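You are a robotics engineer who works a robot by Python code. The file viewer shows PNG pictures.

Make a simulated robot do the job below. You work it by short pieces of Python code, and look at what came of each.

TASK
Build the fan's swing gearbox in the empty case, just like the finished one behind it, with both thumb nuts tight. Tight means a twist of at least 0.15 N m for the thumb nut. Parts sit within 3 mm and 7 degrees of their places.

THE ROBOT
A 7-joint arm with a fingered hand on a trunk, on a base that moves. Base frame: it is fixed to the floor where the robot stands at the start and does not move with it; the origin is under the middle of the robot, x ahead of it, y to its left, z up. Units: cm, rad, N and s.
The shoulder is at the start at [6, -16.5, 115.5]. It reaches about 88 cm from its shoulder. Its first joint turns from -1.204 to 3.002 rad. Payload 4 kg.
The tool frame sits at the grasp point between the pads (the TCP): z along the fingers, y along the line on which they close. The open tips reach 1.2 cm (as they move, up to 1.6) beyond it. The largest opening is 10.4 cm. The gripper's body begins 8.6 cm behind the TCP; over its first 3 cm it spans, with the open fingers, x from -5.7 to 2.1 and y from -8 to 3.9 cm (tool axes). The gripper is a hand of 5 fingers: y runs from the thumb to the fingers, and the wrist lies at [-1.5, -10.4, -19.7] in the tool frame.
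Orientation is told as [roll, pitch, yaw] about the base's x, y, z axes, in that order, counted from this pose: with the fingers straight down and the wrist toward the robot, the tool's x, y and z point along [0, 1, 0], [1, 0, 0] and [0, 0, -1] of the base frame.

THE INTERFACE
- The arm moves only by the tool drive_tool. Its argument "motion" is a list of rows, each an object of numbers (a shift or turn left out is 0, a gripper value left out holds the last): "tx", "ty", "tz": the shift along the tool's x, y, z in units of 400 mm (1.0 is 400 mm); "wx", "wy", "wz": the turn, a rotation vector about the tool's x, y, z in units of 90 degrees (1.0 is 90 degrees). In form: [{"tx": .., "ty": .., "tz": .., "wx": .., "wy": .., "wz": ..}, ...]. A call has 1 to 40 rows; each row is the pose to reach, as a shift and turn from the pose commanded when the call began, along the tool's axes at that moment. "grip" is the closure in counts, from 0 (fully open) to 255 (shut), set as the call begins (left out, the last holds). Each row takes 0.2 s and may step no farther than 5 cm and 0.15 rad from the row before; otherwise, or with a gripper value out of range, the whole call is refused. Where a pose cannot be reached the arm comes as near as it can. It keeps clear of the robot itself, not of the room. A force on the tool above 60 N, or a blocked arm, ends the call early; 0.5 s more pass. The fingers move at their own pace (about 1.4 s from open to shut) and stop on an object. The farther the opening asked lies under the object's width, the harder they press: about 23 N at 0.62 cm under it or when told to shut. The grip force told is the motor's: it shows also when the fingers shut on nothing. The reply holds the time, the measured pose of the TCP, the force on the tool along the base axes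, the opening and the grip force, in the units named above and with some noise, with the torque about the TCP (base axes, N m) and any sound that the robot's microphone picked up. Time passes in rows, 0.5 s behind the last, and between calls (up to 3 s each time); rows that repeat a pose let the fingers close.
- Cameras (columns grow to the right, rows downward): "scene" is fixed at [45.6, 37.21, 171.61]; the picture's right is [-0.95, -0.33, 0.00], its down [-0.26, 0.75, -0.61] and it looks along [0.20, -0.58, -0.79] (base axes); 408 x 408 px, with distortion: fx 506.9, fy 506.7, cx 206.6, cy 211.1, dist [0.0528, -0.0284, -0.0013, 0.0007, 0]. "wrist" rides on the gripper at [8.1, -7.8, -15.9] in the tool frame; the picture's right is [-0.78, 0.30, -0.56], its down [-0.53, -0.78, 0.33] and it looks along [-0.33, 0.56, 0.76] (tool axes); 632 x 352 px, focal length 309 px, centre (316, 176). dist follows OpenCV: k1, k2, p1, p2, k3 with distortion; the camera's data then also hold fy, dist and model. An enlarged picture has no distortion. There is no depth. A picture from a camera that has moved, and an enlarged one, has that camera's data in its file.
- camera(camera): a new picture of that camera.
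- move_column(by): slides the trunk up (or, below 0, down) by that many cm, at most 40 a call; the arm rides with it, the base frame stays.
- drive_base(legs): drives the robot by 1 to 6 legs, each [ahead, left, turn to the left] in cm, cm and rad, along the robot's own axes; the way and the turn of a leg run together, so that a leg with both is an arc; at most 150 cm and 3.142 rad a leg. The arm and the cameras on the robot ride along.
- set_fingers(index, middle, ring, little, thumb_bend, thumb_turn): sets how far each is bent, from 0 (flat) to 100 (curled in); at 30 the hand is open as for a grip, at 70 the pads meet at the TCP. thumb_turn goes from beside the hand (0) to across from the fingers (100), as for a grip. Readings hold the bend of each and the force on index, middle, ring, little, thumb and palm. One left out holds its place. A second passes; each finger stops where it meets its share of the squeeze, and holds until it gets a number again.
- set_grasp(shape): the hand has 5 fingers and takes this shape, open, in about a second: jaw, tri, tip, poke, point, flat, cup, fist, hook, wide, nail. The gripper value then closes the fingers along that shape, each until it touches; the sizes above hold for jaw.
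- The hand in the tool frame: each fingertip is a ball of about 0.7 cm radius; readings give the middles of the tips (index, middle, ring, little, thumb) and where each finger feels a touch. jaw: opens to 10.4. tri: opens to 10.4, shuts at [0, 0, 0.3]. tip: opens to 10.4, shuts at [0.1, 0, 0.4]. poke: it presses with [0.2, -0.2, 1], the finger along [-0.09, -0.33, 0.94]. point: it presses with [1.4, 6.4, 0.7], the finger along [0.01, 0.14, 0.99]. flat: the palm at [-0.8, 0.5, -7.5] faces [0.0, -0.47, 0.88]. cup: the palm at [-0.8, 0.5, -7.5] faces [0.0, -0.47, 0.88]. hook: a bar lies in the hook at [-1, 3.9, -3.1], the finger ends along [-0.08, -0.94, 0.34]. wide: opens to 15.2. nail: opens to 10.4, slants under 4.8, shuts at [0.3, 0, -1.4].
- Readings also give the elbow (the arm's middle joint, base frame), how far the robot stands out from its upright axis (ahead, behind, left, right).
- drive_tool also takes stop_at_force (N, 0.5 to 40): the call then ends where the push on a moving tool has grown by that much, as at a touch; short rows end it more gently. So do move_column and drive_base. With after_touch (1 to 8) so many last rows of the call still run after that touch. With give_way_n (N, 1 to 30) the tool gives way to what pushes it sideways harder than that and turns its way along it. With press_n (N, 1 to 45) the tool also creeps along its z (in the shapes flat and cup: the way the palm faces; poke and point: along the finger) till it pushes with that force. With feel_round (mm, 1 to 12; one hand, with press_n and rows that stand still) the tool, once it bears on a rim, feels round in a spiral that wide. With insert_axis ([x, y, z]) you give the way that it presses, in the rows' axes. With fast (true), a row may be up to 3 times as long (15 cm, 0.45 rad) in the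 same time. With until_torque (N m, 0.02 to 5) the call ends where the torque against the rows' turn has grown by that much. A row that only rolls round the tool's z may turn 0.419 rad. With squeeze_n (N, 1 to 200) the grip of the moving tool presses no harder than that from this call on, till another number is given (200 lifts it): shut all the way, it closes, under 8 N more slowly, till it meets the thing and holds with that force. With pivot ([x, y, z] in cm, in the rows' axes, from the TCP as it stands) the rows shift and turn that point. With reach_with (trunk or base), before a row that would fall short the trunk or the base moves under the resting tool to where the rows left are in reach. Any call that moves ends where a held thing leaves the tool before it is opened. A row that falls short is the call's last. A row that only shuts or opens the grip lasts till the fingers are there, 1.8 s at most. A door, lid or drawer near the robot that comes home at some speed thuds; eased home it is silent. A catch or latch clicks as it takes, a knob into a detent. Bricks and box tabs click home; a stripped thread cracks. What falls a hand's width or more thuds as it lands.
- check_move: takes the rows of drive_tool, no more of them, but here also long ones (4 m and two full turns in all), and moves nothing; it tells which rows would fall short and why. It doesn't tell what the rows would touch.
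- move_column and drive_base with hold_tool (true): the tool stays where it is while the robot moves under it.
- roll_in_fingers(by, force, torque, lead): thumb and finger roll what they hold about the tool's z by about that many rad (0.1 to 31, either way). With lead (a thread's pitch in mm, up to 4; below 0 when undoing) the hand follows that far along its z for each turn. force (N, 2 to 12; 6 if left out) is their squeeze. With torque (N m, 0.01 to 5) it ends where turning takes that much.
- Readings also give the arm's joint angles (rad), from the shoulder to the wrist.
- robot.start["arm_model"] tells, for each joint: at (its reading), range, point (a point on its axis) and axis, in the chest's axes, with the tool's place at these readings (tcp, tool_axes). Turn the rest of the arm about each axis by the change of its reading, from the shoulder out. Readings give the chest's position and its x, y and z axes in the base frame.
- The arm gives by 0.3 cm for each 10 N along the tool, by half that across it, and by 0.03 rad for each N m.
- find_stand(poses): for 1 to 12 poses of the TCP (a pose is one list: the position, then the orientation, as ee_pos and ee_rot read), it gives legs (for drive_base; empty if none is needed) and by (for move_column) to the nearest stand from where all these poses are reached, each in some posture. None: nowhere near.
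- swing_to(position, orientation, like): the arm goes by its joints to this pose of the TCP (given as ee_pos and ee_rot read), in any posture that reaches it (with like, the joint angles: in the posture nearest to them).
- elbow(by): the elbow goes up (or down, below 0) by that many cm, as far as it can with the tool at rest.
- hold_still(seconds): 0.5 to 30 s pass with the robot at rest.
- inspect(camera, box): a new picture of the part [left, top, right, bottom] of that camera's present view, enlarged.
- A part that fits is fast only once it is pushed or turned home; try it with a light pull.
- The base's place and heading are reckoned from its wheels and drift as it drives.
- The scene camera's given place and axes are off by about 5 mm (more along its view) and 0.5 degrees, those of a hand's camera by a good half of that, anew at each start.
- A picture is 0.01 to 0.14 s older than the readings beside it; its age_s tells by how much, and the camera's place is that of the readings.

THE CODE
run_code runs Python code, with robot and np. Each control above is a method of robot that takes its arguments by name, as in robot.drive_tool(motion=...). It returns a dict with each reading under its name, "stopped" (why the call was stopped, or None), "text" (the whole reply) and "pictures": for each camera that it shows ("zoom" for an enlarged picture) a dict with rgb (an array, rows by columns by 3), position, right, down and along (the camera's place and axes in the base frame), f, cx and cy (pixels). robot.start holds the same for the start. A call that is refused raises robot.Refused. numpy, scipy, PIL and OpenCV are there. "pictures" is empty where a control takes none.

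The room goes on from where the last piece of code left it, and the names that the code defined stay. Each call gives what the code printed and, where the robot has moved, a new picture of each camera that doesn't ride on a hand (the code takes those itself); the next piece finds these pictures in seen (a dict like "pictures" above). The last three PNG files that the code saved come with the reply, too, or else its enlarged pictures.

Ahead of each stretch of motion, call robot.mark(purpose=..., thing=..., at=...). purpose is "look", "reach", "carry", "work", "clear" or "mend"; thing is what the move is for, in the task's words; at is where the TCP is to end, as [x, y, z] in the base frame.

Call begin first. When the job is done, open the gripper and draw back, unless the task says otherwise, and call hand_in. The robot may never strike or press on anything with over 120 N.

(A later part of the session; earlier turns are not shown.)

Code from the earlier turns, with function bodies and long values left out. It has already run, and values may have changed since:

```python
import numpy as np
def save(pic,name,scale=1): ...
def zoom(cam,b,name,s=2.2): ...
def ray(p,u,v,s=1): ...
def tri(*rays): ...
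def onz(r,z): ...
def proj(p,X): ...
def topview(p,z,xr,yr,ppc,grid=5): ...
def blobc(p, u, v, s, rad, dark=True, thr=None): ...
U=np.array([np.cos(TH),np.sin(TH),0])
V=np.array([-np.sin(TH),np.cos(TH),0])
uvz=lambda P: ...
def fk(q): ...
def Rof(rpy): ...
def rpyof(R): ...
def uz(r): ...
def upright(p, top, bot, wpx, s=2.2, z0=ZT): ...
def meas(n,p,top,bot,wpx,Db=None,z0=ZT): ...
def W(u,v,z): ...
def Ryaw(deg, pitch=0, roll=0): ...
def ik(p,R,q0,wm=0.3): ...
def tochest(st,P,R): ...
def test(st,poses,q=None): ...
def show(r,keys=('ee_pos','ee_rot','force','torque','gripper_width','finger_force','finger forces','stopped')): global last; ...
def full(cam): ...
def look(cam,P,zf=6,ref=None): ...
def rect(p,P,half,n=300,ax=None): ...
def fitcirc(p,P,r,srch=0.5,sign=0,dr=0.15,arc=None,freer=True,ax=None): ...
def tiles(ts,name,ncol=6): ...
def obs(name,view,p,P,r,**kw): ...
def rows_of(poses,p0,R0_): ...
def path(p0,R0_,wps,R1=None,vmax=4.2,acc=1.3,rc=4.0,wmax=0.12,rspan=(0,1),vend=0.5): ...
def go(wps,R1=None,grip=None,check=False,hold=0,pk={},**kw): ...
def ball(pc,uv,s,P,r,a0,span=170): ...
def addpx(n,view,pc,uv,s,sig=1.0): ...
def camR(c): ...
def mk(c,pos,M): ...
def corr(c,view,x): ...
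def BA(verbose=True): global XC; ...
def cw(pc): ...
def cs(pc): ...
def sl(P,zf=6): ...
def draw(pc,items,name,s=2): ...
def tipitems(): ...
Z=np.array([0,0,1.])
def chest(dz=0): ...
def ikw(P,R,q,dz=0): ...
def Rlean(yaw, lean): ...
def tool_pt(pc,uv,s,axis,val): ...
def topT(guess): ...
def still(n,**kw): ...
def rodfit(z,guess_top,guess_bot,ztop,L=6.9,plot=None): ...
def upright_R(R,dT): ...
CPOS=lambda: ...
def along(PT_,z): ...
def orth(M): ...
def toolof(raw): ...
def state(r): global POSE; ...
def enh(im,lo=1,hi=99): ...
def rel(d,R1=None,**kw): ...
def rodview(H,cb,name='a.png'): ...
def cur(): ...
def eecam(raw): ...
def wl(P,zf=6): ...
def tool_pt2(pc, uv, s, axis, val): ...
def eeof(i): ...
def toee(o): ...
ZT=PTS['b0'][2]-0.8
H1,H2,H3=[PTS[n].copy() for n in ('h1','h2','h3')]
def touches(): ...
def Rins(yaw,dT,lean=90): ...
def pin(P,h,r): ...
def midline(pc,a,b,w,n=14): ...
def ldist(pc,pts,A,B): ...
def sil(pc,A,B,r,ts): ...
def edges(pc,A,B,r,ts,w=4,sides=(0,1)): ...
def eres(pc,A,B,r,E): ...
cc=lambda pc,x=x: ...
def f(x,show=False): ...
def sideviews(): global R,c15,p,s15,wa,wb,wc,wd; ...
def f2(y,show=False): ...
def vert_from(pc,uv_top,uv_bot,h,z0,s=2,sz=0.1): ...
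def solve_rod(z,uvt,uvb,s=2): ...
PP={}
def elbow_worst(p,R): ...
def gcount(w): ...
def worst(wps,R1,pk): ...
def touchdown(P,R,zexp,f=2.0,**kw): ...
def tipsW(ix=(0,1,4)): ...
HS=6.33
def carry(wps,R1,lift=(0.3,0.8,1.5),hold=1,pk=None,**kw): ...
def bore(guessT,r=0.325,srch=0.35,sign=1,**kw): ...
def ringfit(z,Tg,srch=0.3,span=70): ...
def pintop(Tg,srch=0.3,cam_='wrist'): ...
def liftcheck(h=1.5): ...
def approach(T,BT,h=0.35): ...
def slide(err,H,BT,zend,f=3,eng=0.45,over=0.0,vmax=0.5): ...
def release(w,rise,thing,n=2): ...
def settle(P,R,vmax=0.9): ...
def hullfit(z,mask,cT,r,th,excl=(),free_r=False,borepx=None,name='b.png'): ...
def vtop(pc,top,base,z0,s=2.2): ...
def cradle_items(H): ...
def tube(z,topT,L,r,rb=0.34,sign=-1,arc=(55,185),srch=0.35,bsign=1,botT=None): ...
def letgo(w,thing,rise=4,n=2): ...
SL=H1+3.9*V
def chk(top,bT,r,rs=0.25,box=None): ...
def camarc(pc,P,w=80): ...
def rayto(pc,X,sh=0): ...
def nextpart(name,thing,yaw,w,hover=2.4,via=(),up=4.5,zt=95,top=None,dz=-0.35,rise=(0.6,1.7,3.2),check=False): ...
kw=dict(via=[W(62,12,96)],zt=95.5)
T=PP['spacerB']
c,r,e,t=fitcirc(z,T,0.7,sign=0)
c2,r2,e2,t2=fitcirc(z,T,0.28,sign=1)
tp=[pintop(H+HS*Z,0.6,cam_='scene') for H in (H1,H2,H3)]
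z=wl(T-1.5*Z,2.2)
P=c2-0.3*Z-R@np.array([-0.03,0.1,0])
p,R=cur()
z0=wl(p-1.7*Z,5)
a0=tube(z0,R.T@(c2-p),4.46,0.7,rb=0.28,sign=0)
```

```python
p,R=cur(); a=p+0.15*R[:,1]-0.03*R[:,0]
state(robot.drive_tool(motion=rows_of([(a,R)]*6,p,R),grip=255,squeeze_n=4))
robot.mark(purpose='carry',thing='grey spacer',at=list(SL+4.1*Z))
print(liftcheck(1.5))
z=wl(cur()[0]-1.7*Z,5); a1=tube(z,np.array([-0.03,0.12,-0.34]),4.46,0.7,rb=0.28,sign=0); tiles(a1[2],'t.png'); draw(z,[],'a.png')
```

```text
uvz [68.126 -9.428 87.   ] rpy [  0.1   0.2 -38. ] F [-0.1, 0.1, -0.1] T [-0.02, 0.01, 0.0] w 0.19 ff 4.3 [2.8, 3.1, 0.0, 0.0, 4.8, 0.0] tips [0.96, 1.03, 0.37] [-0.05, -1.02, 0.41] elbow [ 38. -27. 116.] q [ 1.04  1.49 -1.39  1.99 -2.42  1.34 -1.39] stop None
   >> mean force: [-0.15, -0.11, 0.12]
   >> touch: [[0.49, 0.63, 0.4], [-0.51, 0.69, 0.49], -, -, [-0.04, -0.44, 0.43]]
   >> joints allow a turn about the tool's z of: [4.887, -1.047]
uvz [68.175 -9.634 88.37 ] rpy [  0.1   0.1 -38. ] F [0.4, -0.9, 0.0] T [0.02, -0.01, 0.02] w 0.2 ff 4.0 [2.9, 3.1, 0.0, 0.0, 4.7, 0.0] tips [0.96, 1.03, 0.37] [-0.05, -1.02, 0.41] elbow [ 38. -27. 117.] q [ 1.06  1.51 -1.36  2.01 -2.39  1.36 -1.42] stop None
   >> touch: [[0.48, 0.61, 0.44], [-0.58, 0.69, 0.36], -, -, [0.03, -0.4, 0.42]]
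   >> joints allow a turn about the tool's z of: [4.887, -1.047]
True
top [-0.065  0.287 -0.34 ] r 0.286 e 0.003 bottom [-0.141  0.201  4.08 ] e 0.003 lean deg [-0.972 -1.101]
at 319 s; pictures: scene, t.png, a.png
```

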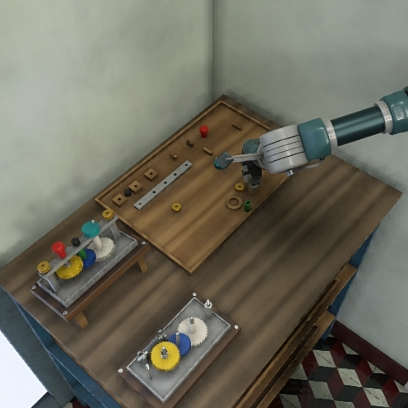

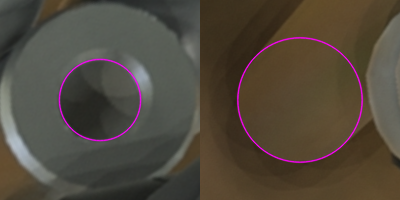

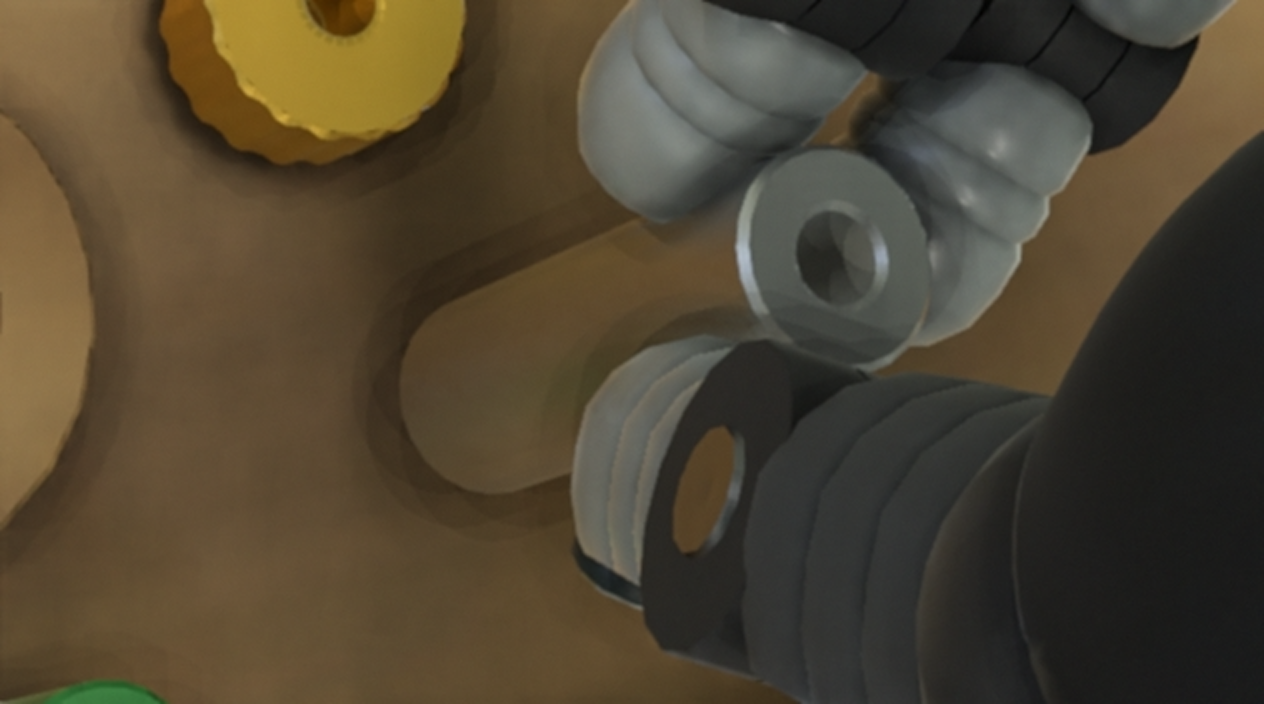

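```python
cT,bT=a1[0],a1[1]+np.array([0.03,0.01,0])
R1=upright_R(Ryaw(35),bT-cT)
TS=SL+6.55*Z+0.1*U+0.1*V
Pend=TS+2.0*Z-R1@bT
wps=[W(67.5,-7,96.5),W(60,20,99),np.r_[Pend[:2],Pend[2]+1.8],Pend]
pk=dict(rc=4,vmax=3.8,acc=0.9,vend=0.4,rspan=(0.2,0.92)); print(worst(wps,R1,pk)); carry(wps,R1,lift=(),pk=pk)
p,R=cur(); z=wl(p+R@np.array([0,0,3.2]),5); a2=tube(z,cT,4.46,0.7,rb=0.28,sign=0,botT=bT); tiles(a2[2],'t.png')
zw,zz=chk(TS,a2[1],0.7)
```

```text
(22, np.float64(-27.4))
uvz [55.87  34.755 97.22 ] rpy [ 0.7 -0.7 34.9] F [-0.2, 0.5, -0.1] T [-0.05, 0.01, -0.03] w 0.3 ff 4.2 [2.2, 2.9, 0.0, 0.0, 4.4, 0.0] tips [0.96, 1.03, 0.37] [-0.05, -1.01, 0.34] elbow [ 55.  -3. 113.] q [ 1.39  0.63 -1.4   2.13 -2.29  1.48 -1.89] stop None
   >> touch: [[0.49, 0.61, 0.46], [-0.62, 0.63, 0.36], -, -, [-0.06, -0.4, 0.39]]
   >> joints allow a turn about the tool's z of: [5.236, -0.873]
top [-0.139  0.362 -0.34 ] r 0.277 e 0.006 bottom [-0.064 -0.014  4.08 ] e 0.006 lean deg [ 0.958 -4.821]
at 324 s; pictures: scene, t.png, a.png, b.png
```

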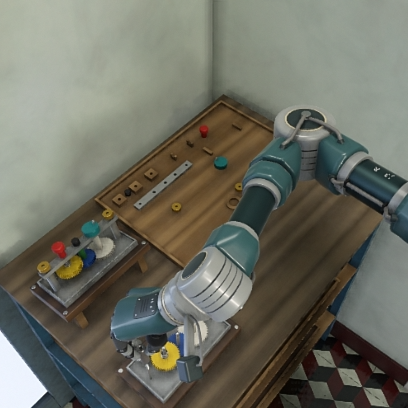

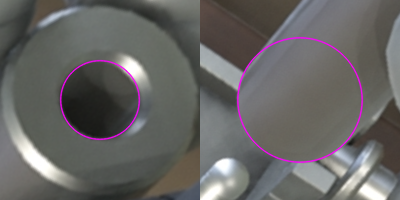

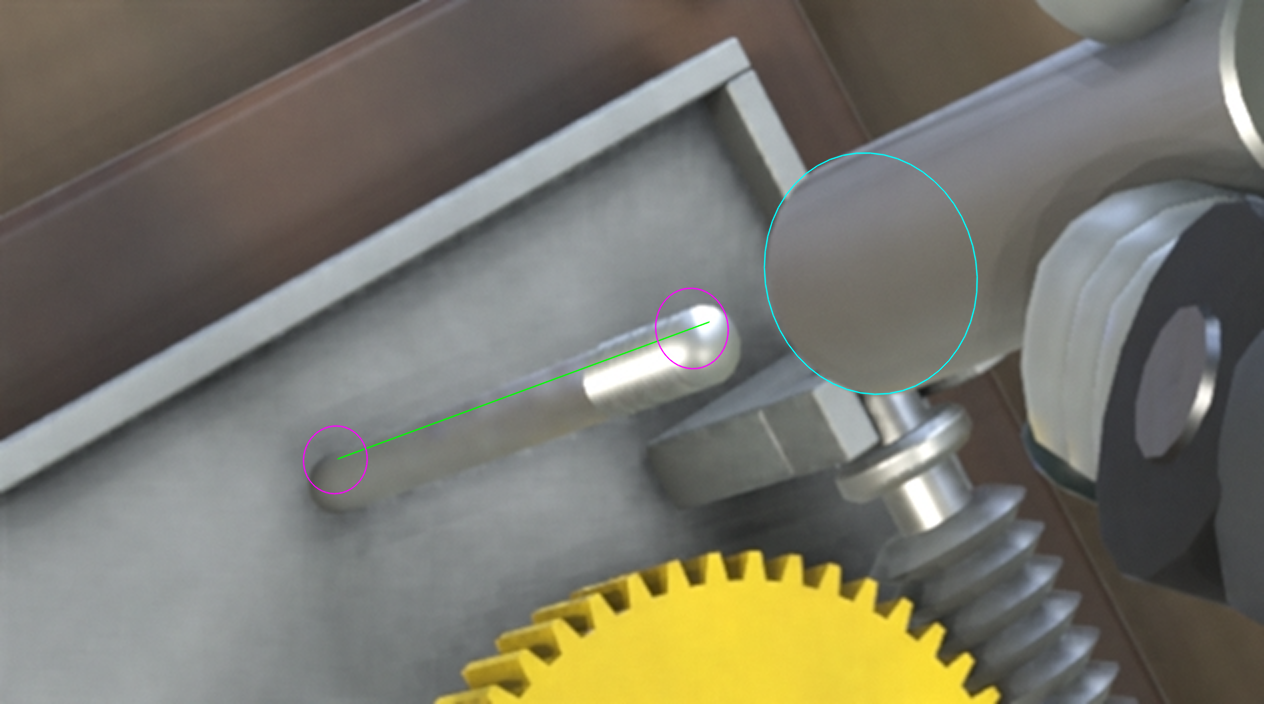

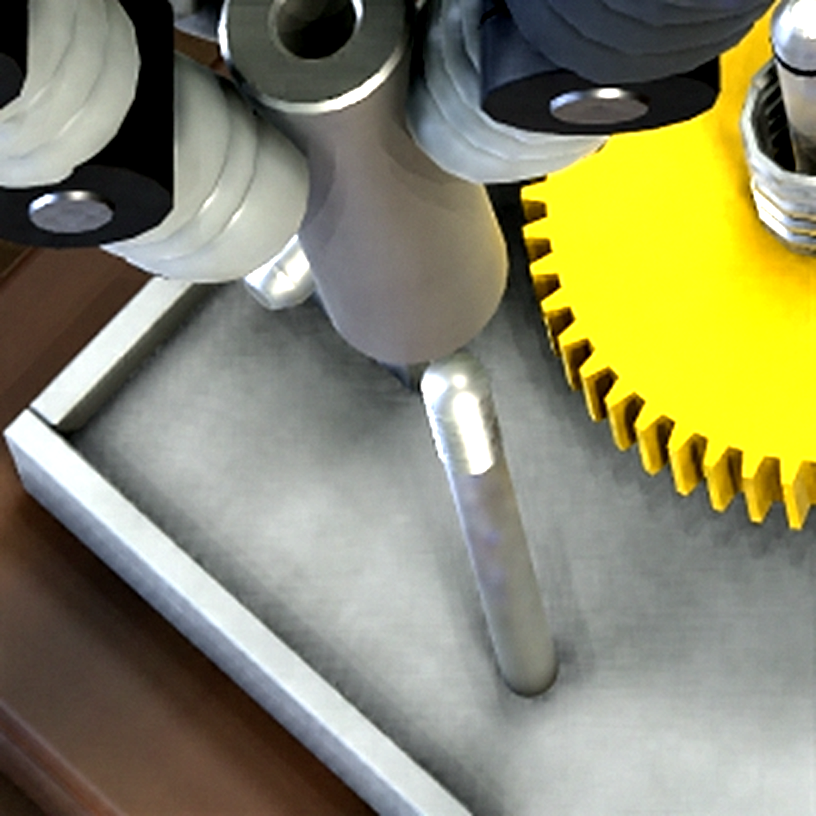

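```python
b=onz(ray(zw,341,482,2),SL[2]); t_=onz(ray(zw,702,345,2),SL[2]+6.33); print('stud wrist',uvz(b),uvz(t_))
bs=onz(ray(zz,529,668,2),SL[2]); ts=onz(ray(zz,456,385,2),SL[2]+6.33); print('stud scene',uvz(bs),uvz(ts)); o_=(b+t_-bs-ts)/2
Bw=p+R@a2[1]; Tw=p+R@a2[0]
Bs,_,_,t1=fitcirc(zz,Bw-o_-0.0*Z,0.7,sign=0,srch=0.3,arc=camarc(zz,Bw,75),freer=False)
z3=sl(Tw,6); Ts,_,_,t2=fitcirc(z3,Tw-o_,0.28,sign=1,srch=0.3); tiles([t1,t2],'t.png')
print('bottom',uvz(Bw),uvz(Bs+o_),'top',uvz(Tw),uvz(Ts+o_))
print(tri(rayto(z,Tw,o_),rayto(z3,Ts))[0][2],tri(rayto(z,Bw,o_),rayto(zz,Bs))[0][2])
```

```text
stud wrist [55.809 34.665 84.527] [55.842 34.713 90.857]
stud scene [55.752 34.726 84.527] [55.748 34.72  90.857]
bottom [55.909 34.769 93.1  ] [55.933 34.728 93.1  ] top [56.245 34.841 97.563] [56.231 34.793 97.563]
97.64305314579966 93.1027375577173
at 324 s; pictures: t.png
```

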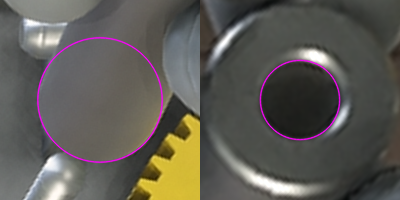

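```python
cT,bT=a2[0],a2[1]; top=W(55.82,34.69,SL[2]+6.55)
p,R=cur(); R1=upright_R(R,bT-cT); a=top+0.5*Z-R1@bT
go([a+0.6*Z,a],R1,pk=dict(vmax=0.6,acc=0.3,vend=0.2,rc=0.6,rspan=(0,0.8)),hold=1)
p,R=cur(); z=wl(p+R@np.array([0,0,3.2]),5); a2=tube(z,cT,4.46,0.7,rb=0.28,sign=0,botT=bT); tiles(a2[2],'t.png')
print(uvz(p+R@a2[0]),uvz(p+R@a2[1])); zw,zz=chk(top,a2[1],0.7)
```

```text
uvz [55.485 34.721 95.68 ] rpy [-1.  -4.8 34.8] F [-0.4, 0.2, -0.5] T [0.02, 0.02, 0.02] w 0.3 ff 4.4 [2.5, 3.0, 0.0, 0.1, 4.6, 0.0] tips [0.96, 1.03, 0.37] [-0.05, -1.01, 0.34] elbow [ 55.  -4. 112.] q [ 1.36  0.63 -1.45  2.18 -2.43  1.48 -1.84] stop None
   >> touch: [[0.45, 0.58, 0.39], [-0.56, 0.63, 0.46], -, -, [-0.09, -0.37, 0.37]]
   >> joints allow a turn about the tool's z of: [5.061, -0.873]
top [-0.114  0.343 -0.34 ] r 0.279 e 0.004 bottom [-0.11   0.017  4.08 ] e 0.007 lean deg [ 0.053 -4.19 ]
[55.804 34.812 96.049] [55.885 34.776 91.578]
at 325 s; pictures: scene, t.png, a.png, b.png
```

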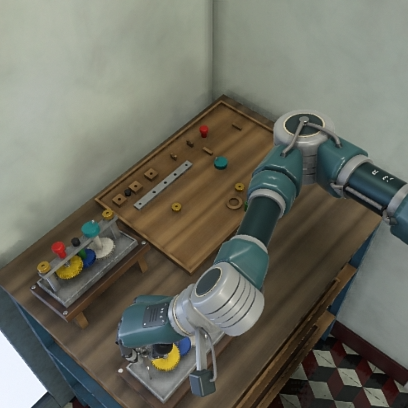

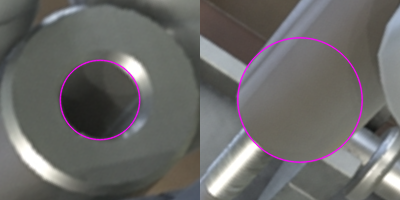

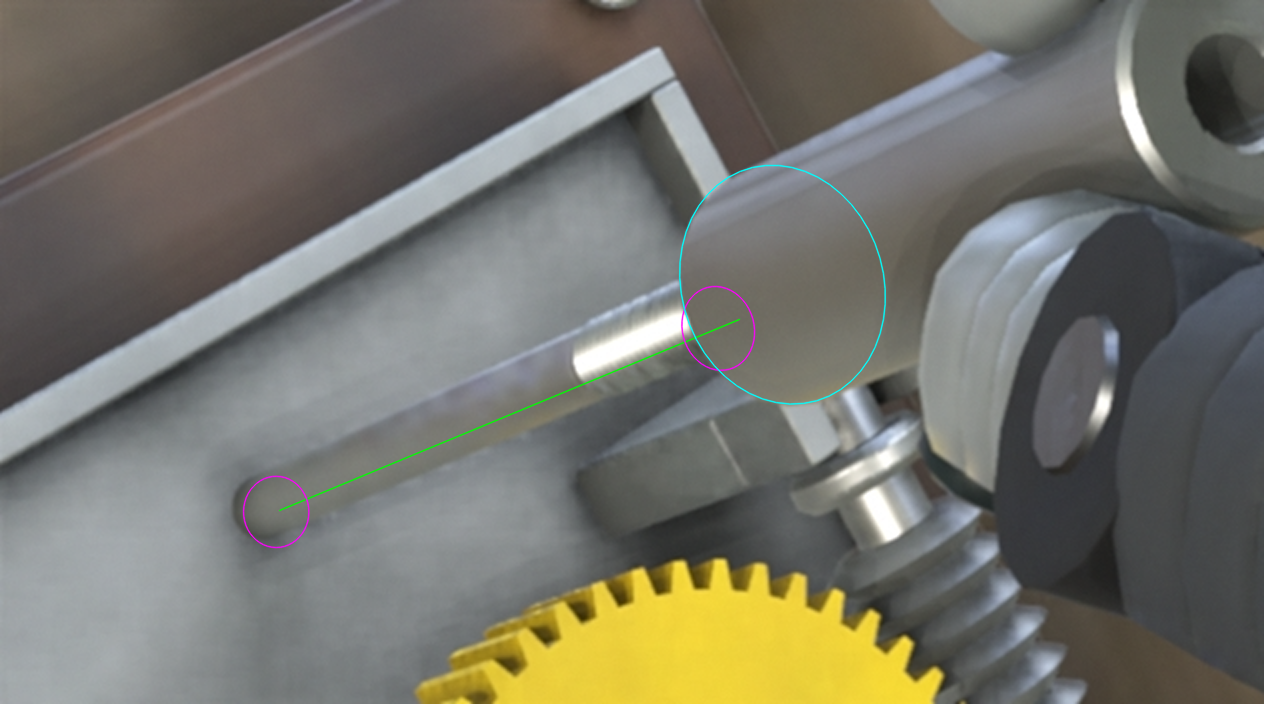

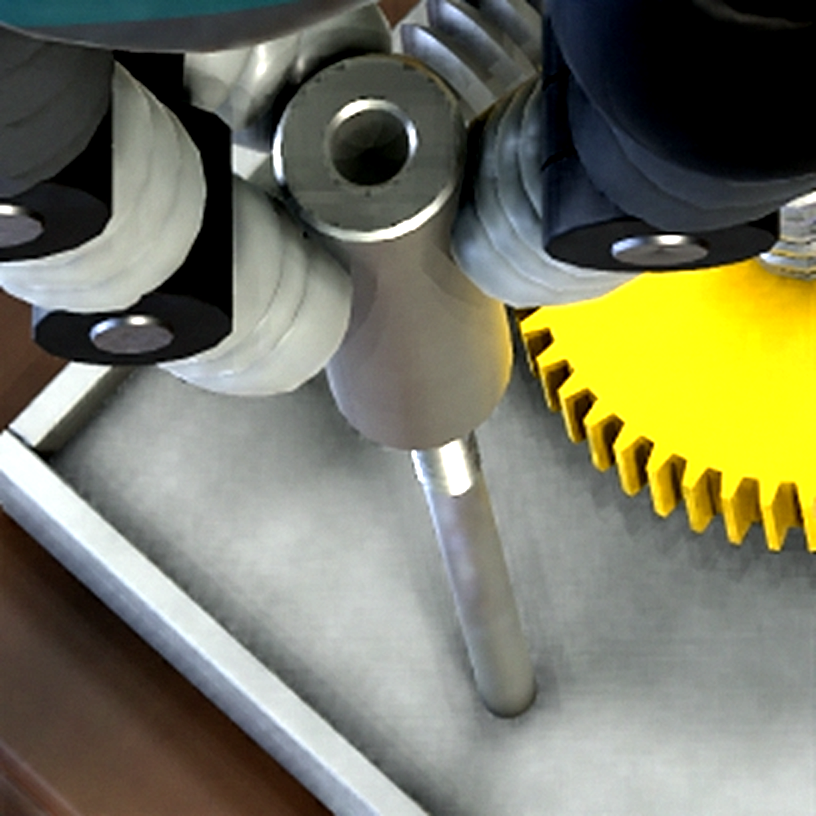

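```python
p,R=cur(); bT=a2[1]; B=p+R@bT; b=onz(ray(zw,266,510,2),SL[2]); m=onz(ray(zw,608,353,2),SL[2]+5.25); print(uvz(b-B),uvz(m-B))
Bs,_,_,t1=fitcirc(zz,B-o_,0.7,sign=0,srch=0.3,arc=camarc(zz,B,75),freer=False); print('scene',uvz(W(55.75,34.723,0)-Bs))
```

```text
[-0.126 -0.041 -7.052] [-0.182  0.048 -1.802]
scene [ -0.1     0.048 -91.578]
at 325 s; pictures: none, as the robot has not moved
```

```python
err=-0.125*U+0.025*V-0.5*Z
slide(err,B+err,bT,SL[2],f=3,eng=0.7,over=0.15,vmax=0.7)
p,R=cur(); z2=sl(SL+3*Z,6); draw(z2,[],'b.png')
z=wl(p+R@np.array([0,0,1.5]),4); draw(z,[],'a.png')
```

```text
uvz [55.344 34.698 92.57 ] rpy [-1.  -4.8 34.8] F [1.5, -0.5, -1.1] T [-0.04, 0.01, -0.02] w 0.39 ff 4.3 [2.9, 4.0, 0.0, 0.0, 3.9, 0.0] tips [0.93, 0.92, 0.44] [-0.05, -1.01, 0.34] elbow [ 54.  -4. 110.] q [ 1.3   0.63 -1.5   2.17 -2.52  1.45 -1.82] stop stopped in row 8: the force on the tool changed by as much as was asked; the commanded pose now lies on the row's line, as far along as the tool got
   >> touch: [[0.48, 0.59, 0.39], [-0.58, 0.6, 0.34], -, -, [-0.17, -0.4, 0.25]]
   >> joints allow a turn about the tool's z of: [5.061, -0.873]
   >> stopped in row 8: the force on the tool changed by as much as was asked; the commanded pose now lies on the row's line, as far along as the tool got
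part bottom over floor 3.94, aimed 0.00
at 328 s; pictures: scene, b.png, a.png
```

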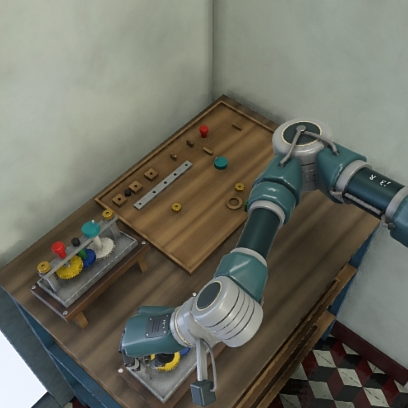

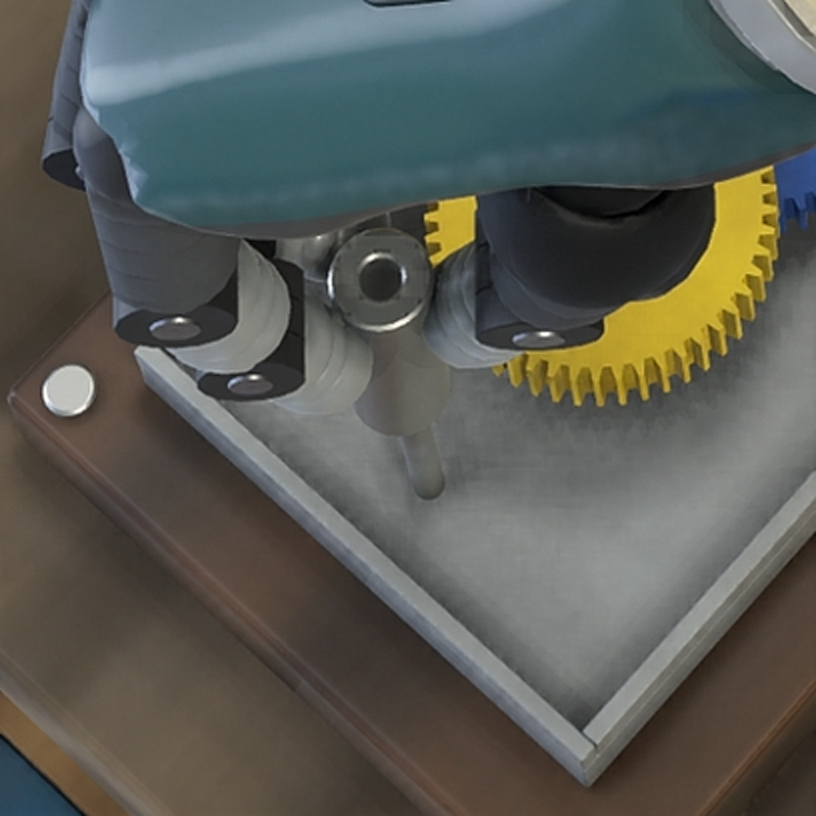

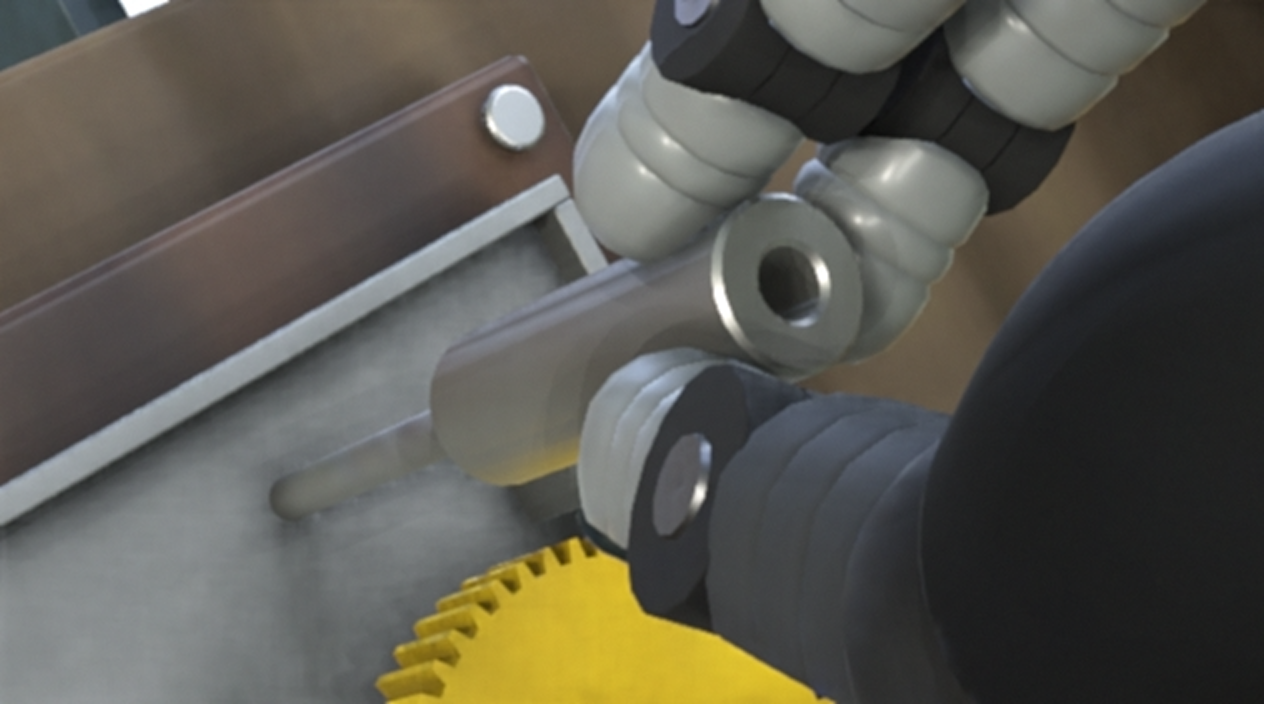

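```python
p,R=cur(); a=p+0.1*U-0.3*Z; e=p+0.1*U-4.08*Z
ps=[(a,R)]+path(a,R,[e],R,vmax=0.6,acc=0.15,vend=0.25)
state(robot.drive_tool(motion=rows_of(ps,p,R),stop_at_force=3.5)); p,R=cur(); print((p+R@bT)[2]-SL[2])
z2=sl(SL+3*Z,6); draw(z2,[],'b.png')
z=wl(p+R@np.array([0,0,1.5]),4); draw(z,[],'a.png')
```

```text
uvz [55.363 34.813 88.67 ] rpy [-1.  -4.8 34.8] F [0.9, 0.0, 1.0] T [0.01, -0.01, 0.0] w 0.44 ff 3.9 [3.3, 3.4, 0.0, 0.1, 4.5, 0.1] tips [0.93, 0.92, 0.44] [-0.05, -1.01, 0.34] elbow [ 54.  -4. 108.] q [ 1.23  0.63 -1.55  2.13 -2.62  1.39 -1.8 ] stop None
   >> touch: [[0.51, 0.61, 0.47], [-0.61, 0.53, 0.42], -, -, [-0.14, -0.39, 0.47]]
   >> joints allow a turn about the tool's z of: [5.236, -0.873]
0.0416857793513401
at 330 s; pictures: scene, b.png, a.png
```

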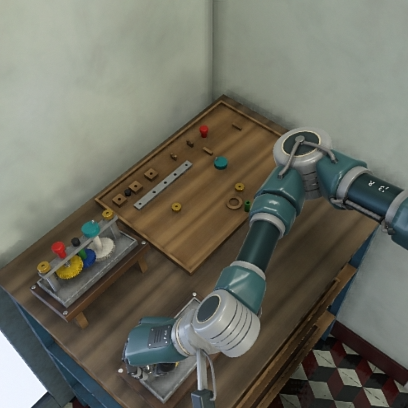

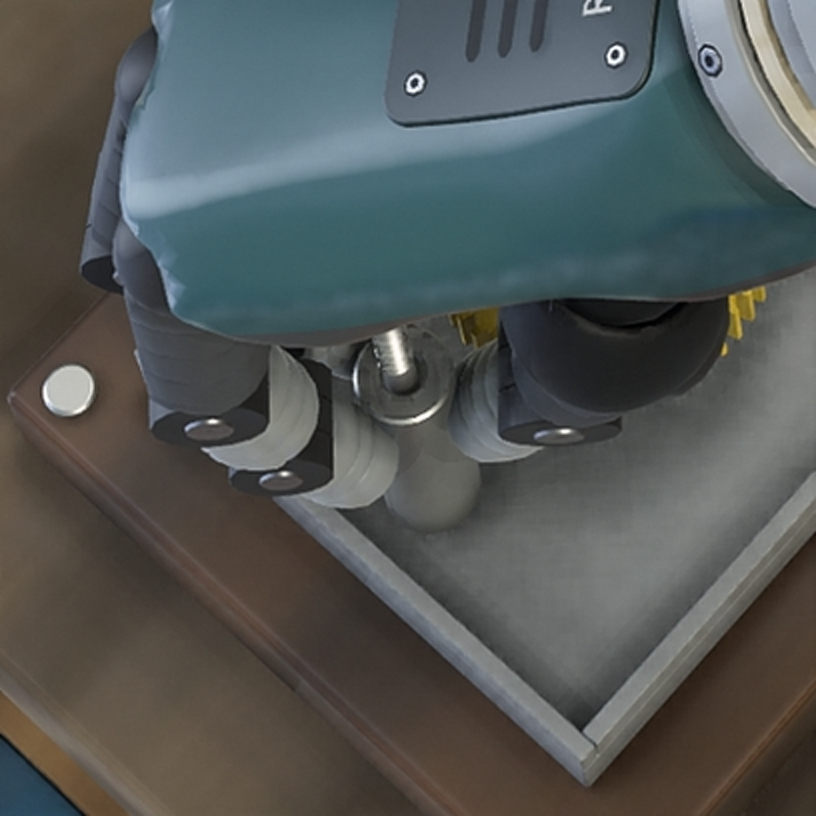

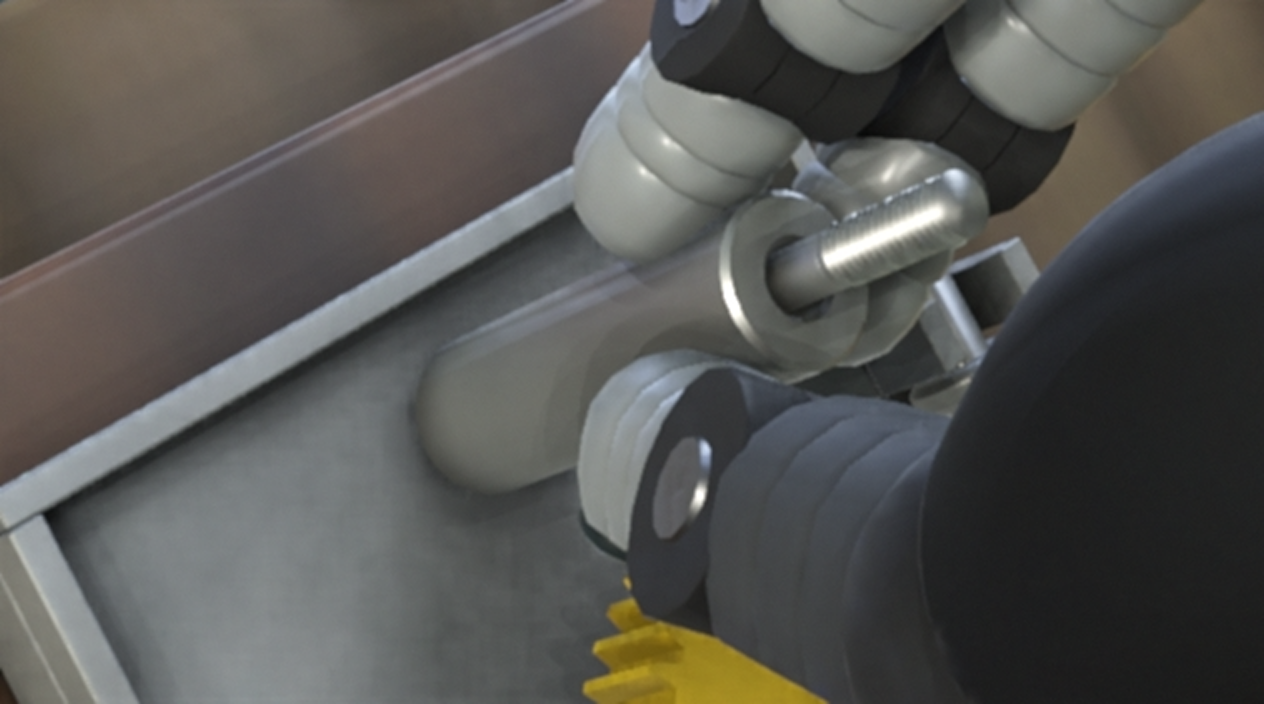

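```python
letgo(1.8,'grey spacer')
zc=cs(robot.inspect(camera='scene',box=[290,135,330,175])['pictures']['zoom']); draw(zc,[],'b.png')
zg=sl(PP['green']-1*Z,6); it=[('c',PP['green'],0.65)]
for h,col in ((0,(0,255,0)),(1,(255,0,0))): it.append(('l',[W(65.3,-12,ZT+h),W(65.3,0,ZT+h)],col))
draw(zg,it,'a.png')
```

```text
uvz [55.3  34.81 88.49] rpy [-1.  -4.8 34.8] F [0.1, 0.4, -0.5] T [0.01, -0.02, 0.0] w 1.72 ff 0.1 [0.1, 0.0, 0.0, 0.0, 0.0, 0.0] tips [0.9, 1.64, 0.41] [0.01, -1.63, 0.21] elbow [ 54.  -4. 108.] q [ 1.23  0.63 -1.56  2.13 -2.62  1.39 -1.8 ] stop None
   >> mean force: [0.21, 0.17, 0.72]
   >> joints allow a turn about the tool's z of: [5.236, -0.873]
at 332 s; pictures: scene, b.png, a.png
```

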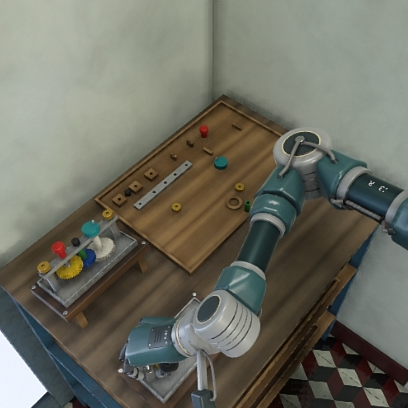

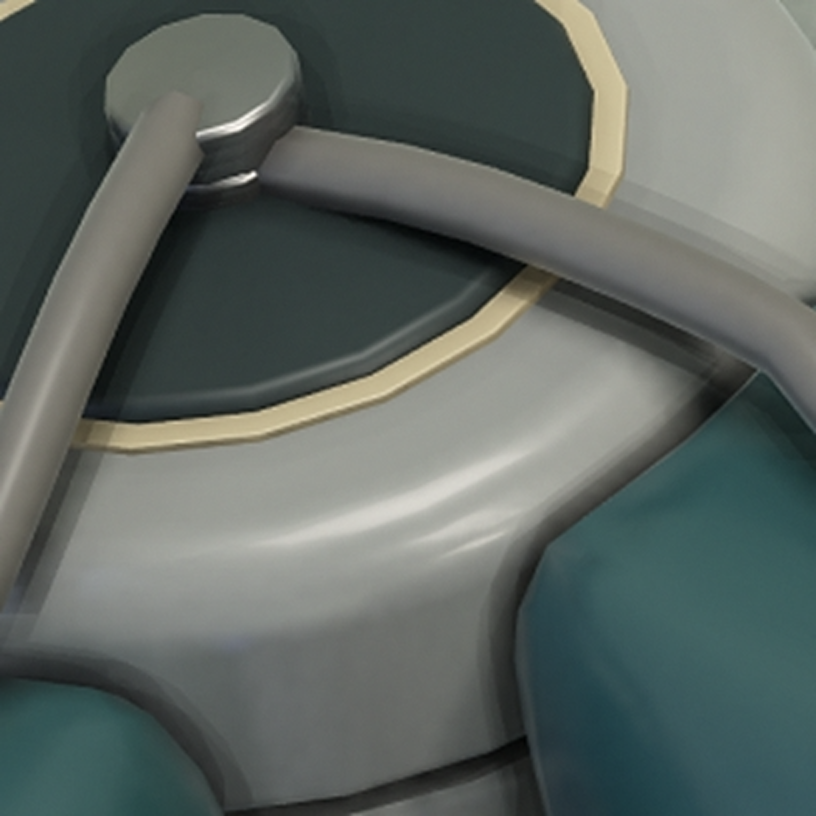

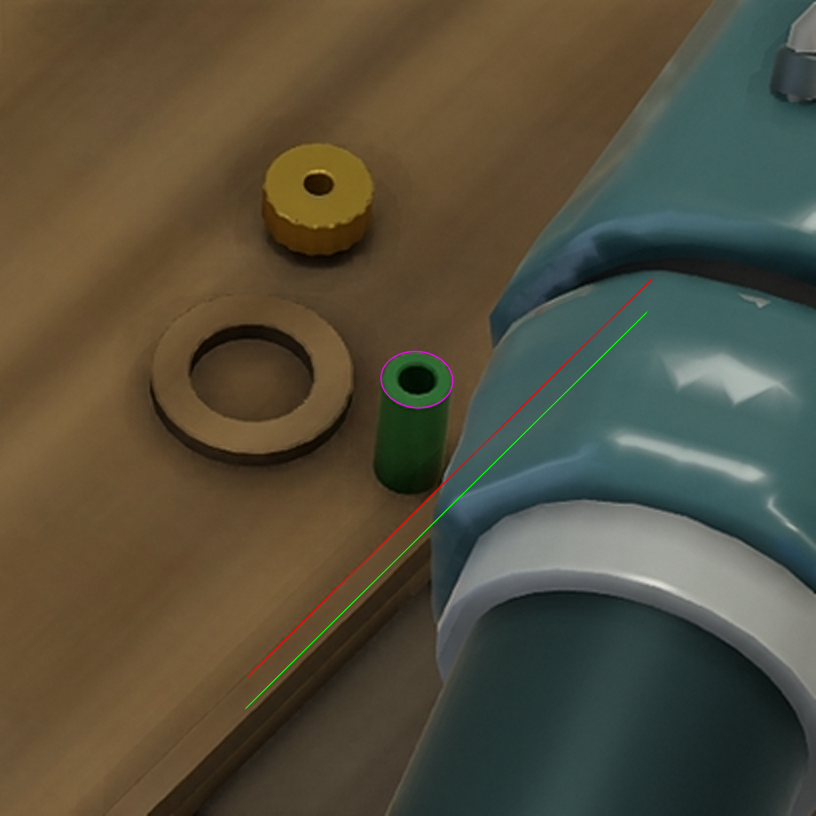

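```python
kw=dict(via=[W(60,16,96)],zt=95.5,dz=-0.15)
nextpart('green','green sleeve',-36,2.6,**kw)
T=PP['green']; z=wl(T,6); c,r,e,t=fitcirc(z,T,0.65,sign=0); c2,r2,e2,t2=fitcirc(z,T,0.33,sign=1); print(uvz(c),r,e,uvz(c2),r2,e2); 
tp=[pintop(H+HS*Z,0.6,cam_='scene') for H in (H1,H2,H3)]; tiles([t,t2]+[a[1] for a in tp],'t.png')
z=wl(T-1*Z,2.5); draw(z,[('c',c2,0.65)]+tipitems()+[('l',[W(65.3,-12,ZT+1),W(65.3,0,ZT+1)])],'a.png')
z2=sl(H2+3*Z,4); draw(z2,[('p',H+HS*Z) for H in (H1,H2,H3)],'b.png')
```

```text
uvz [66.497 -6.275 87.69 ] rpy [  0.1  -0.3 -36. ] F [-0.3, -0.7, -0.1] T [0.03, 0.0, 0.0] w 2.34 ff 0.0 [0.1, 0.0, 0.0, 0.1, 0.0, 0.1] tips [0.99, 1.92, 0.39] [-0.04, -2.09, 0.31] elbow [ 39. -27. 115.] q [ 1.09  1.47 -1.4   2.09 -2.43  1.43 -1.36] stop None
   >> joints allow a turn about the tool's z of: [4.887, -1.047]
[66.415 -6.204 85.326] 0.6436753791833559 0.004188714039256691 [66.418 -6.207 85.326] 0.3342802734469975 0.0019179057001340039
top [55.766 30.832 90.857] score 30
top [55.744 27.48  90.856] score 31
top [55.798 23.829 90.856] score 31
at 336 s; pictures: scene, t.png, a.png, b.png
```

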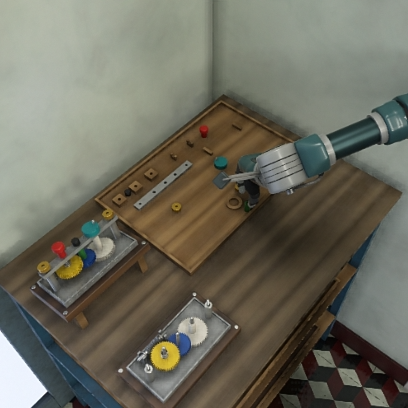

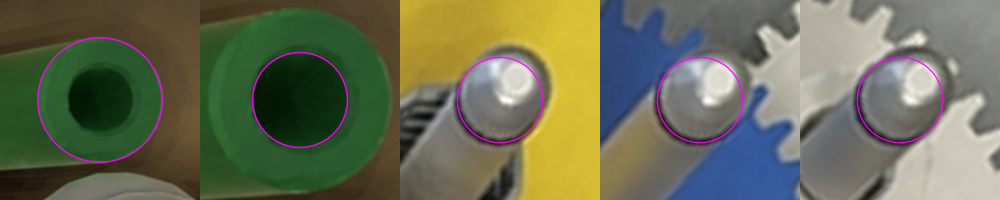

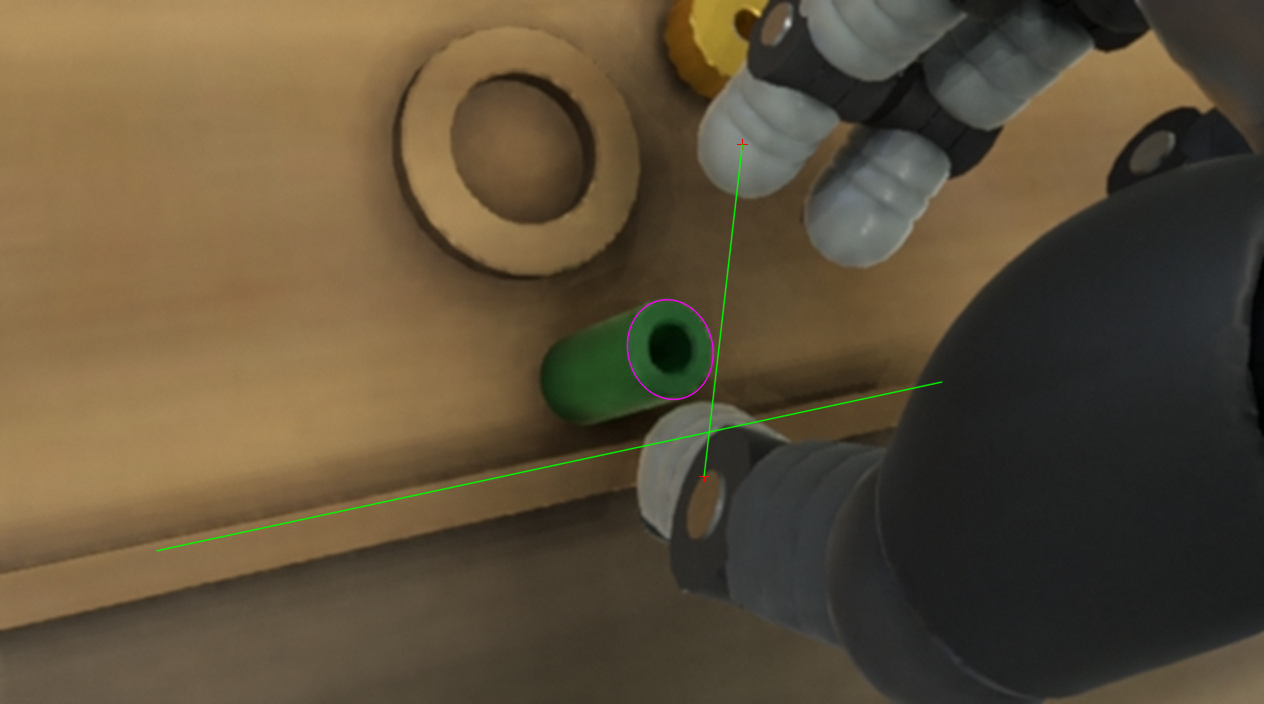

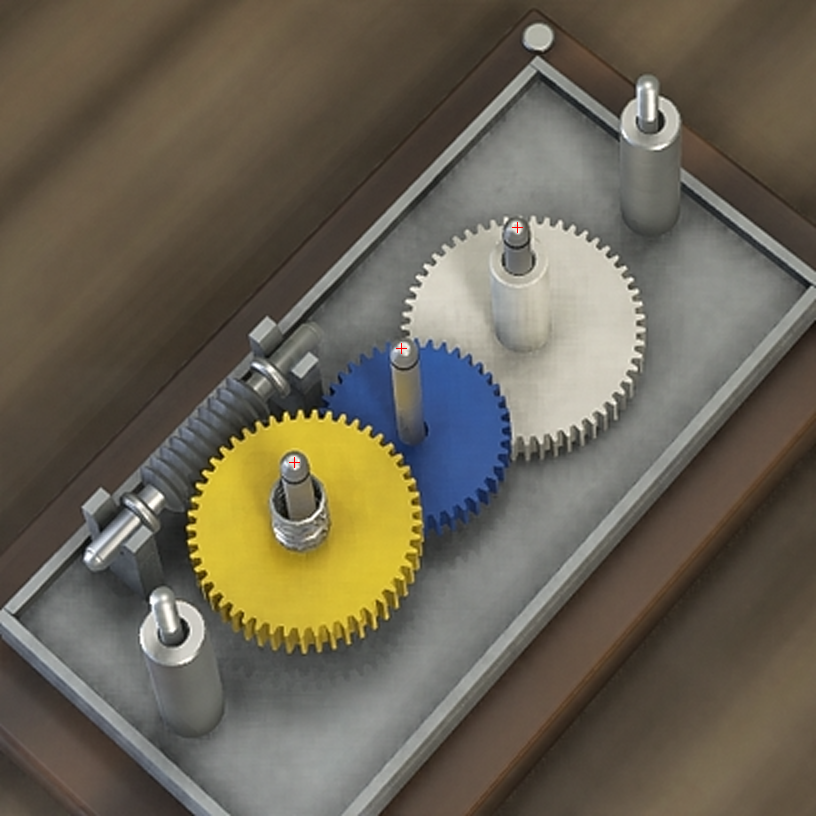

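```python
R=Ryaw(-36); P=c2-R@np.array([-0.03,0.1,0]); touchdown(P,R,85.55); p,R=cur(); print('obj in tool',R.T@(c2-p))
z0=wl(p-1.2*Z,5); a0=tube(z0,R.T@(c2-p),2.58,0.65,rb=0.33,sign=0); tiles(a0[2],'t.png')
```

```text
uvz [66.439 -6.019 85.3  ] rpy [  0.2   0.3 -36.2] F [-0.4, 0.0, 0.1] T [-0.04, -0.01, -0.02] w 2.34 ff 0.1 [0.0, 0.1, 0.0, 0.1, 0.0, 0.0] tips [0.99, 1.92, 0.39] [-0.04, -2.09, 0.31] elbow [ 39. -26. 115.] q [ 1.05  1.45 -1.43  2.07 -2.46  1.38 -1.32] stop None
   >> joints allow a turn about the tool's z of: [4.887, -1.047]
obj in tool [-0.165  0.094 -0.027]
top [-0.077  0.119 -0.027] r 0.337 e 0.003 bottom [-0.061  0.085  2.513] e 0.002 lean deg [ 0.354 -0.752]
at 338 s; pictures: scene, t.png
```

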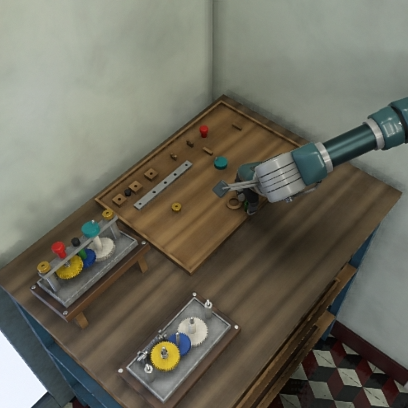

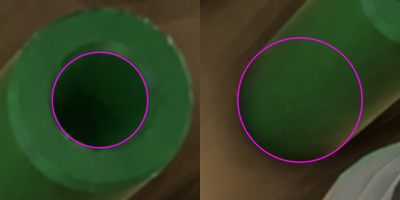

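```python
p,R=cur(); a=p-0.06*Z
state(robot.drive_tool(motion=rows_of([(a,R)]*6,p,R),grip=255,squeeze_n=4))
robot.mark(purpose='carry',thing='green sleeve',at=list(H2+4.3*Z))
print(liftcheck(1.5))
z=wl(cur()[0]-1.2*Z,5); a1=tube(z,np.array([-0.05,0.15,-0.1]),2.58,0.65,rb=0.33,sign=0); tiles(a1[2],'t.png'); draw(z,[],'a.png')
```

```text
uvz [66.424 -6.036 85.14 ] rpy [  0.2   0.3 -36.2] F [-0.1, -1.0, 0.2] T [0.02, 0.04, 0.0] w 0.33 ff 3.8 [2.5, 2.4, 0.0, 0.0, 4.3, 0.0] tips [0.9, 0.89, 0.47] [-0.11, -0.98, 0.29] elbow [ 39. -26. 115.] q [ 1.05  1.45 -1.43  2.06 -2.47  1.38 -1.32] stop None
   >> mean force: [-0.03, 0.07, -0.3]
   >> touch: [[0.48, 0.53, 0.4], [-0.46, 0.48, 0.35], -, -, [0.05, -0.4, 0.28]]
   >> joints allow a turn about the tool's z of: [4.887, -1.047]
uvz [66.462 -6.16  86.77 ] rpy [  0.3   0.3 -36.2] F [0.6, -0.6, -0.1] T [0.01, 0.01, -0.03] w 0.33 ff 4.1 [2.7, 2.5, 0.0, 0.0, 4.3, 0.0] tips [0.9, 0.89, 0.47] [-0.11, -0.98, 0.29] elbow [ 39. -26. 115.] q [ 1.07  1.46 -1.4   2.08 -2.44  1.41 -1.35] stop None
   >> touch: [[0.43, 0.54, 0.36], [-0.54, 0.5, 0.36], -, -, [-0.01, -0.37, 0.33]]
   >> joints allow a turn about the tool's z of: [4.887, -1.047]
True
top [-0.152  0.364 -0.1  ] r 0.323 e 0.005 bottom [-0.072  0.177  2.44 ] e 0.001 lean deg [ 1.768 -4.164]
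at 341 s; pictures: scene, t.png, a.png
```

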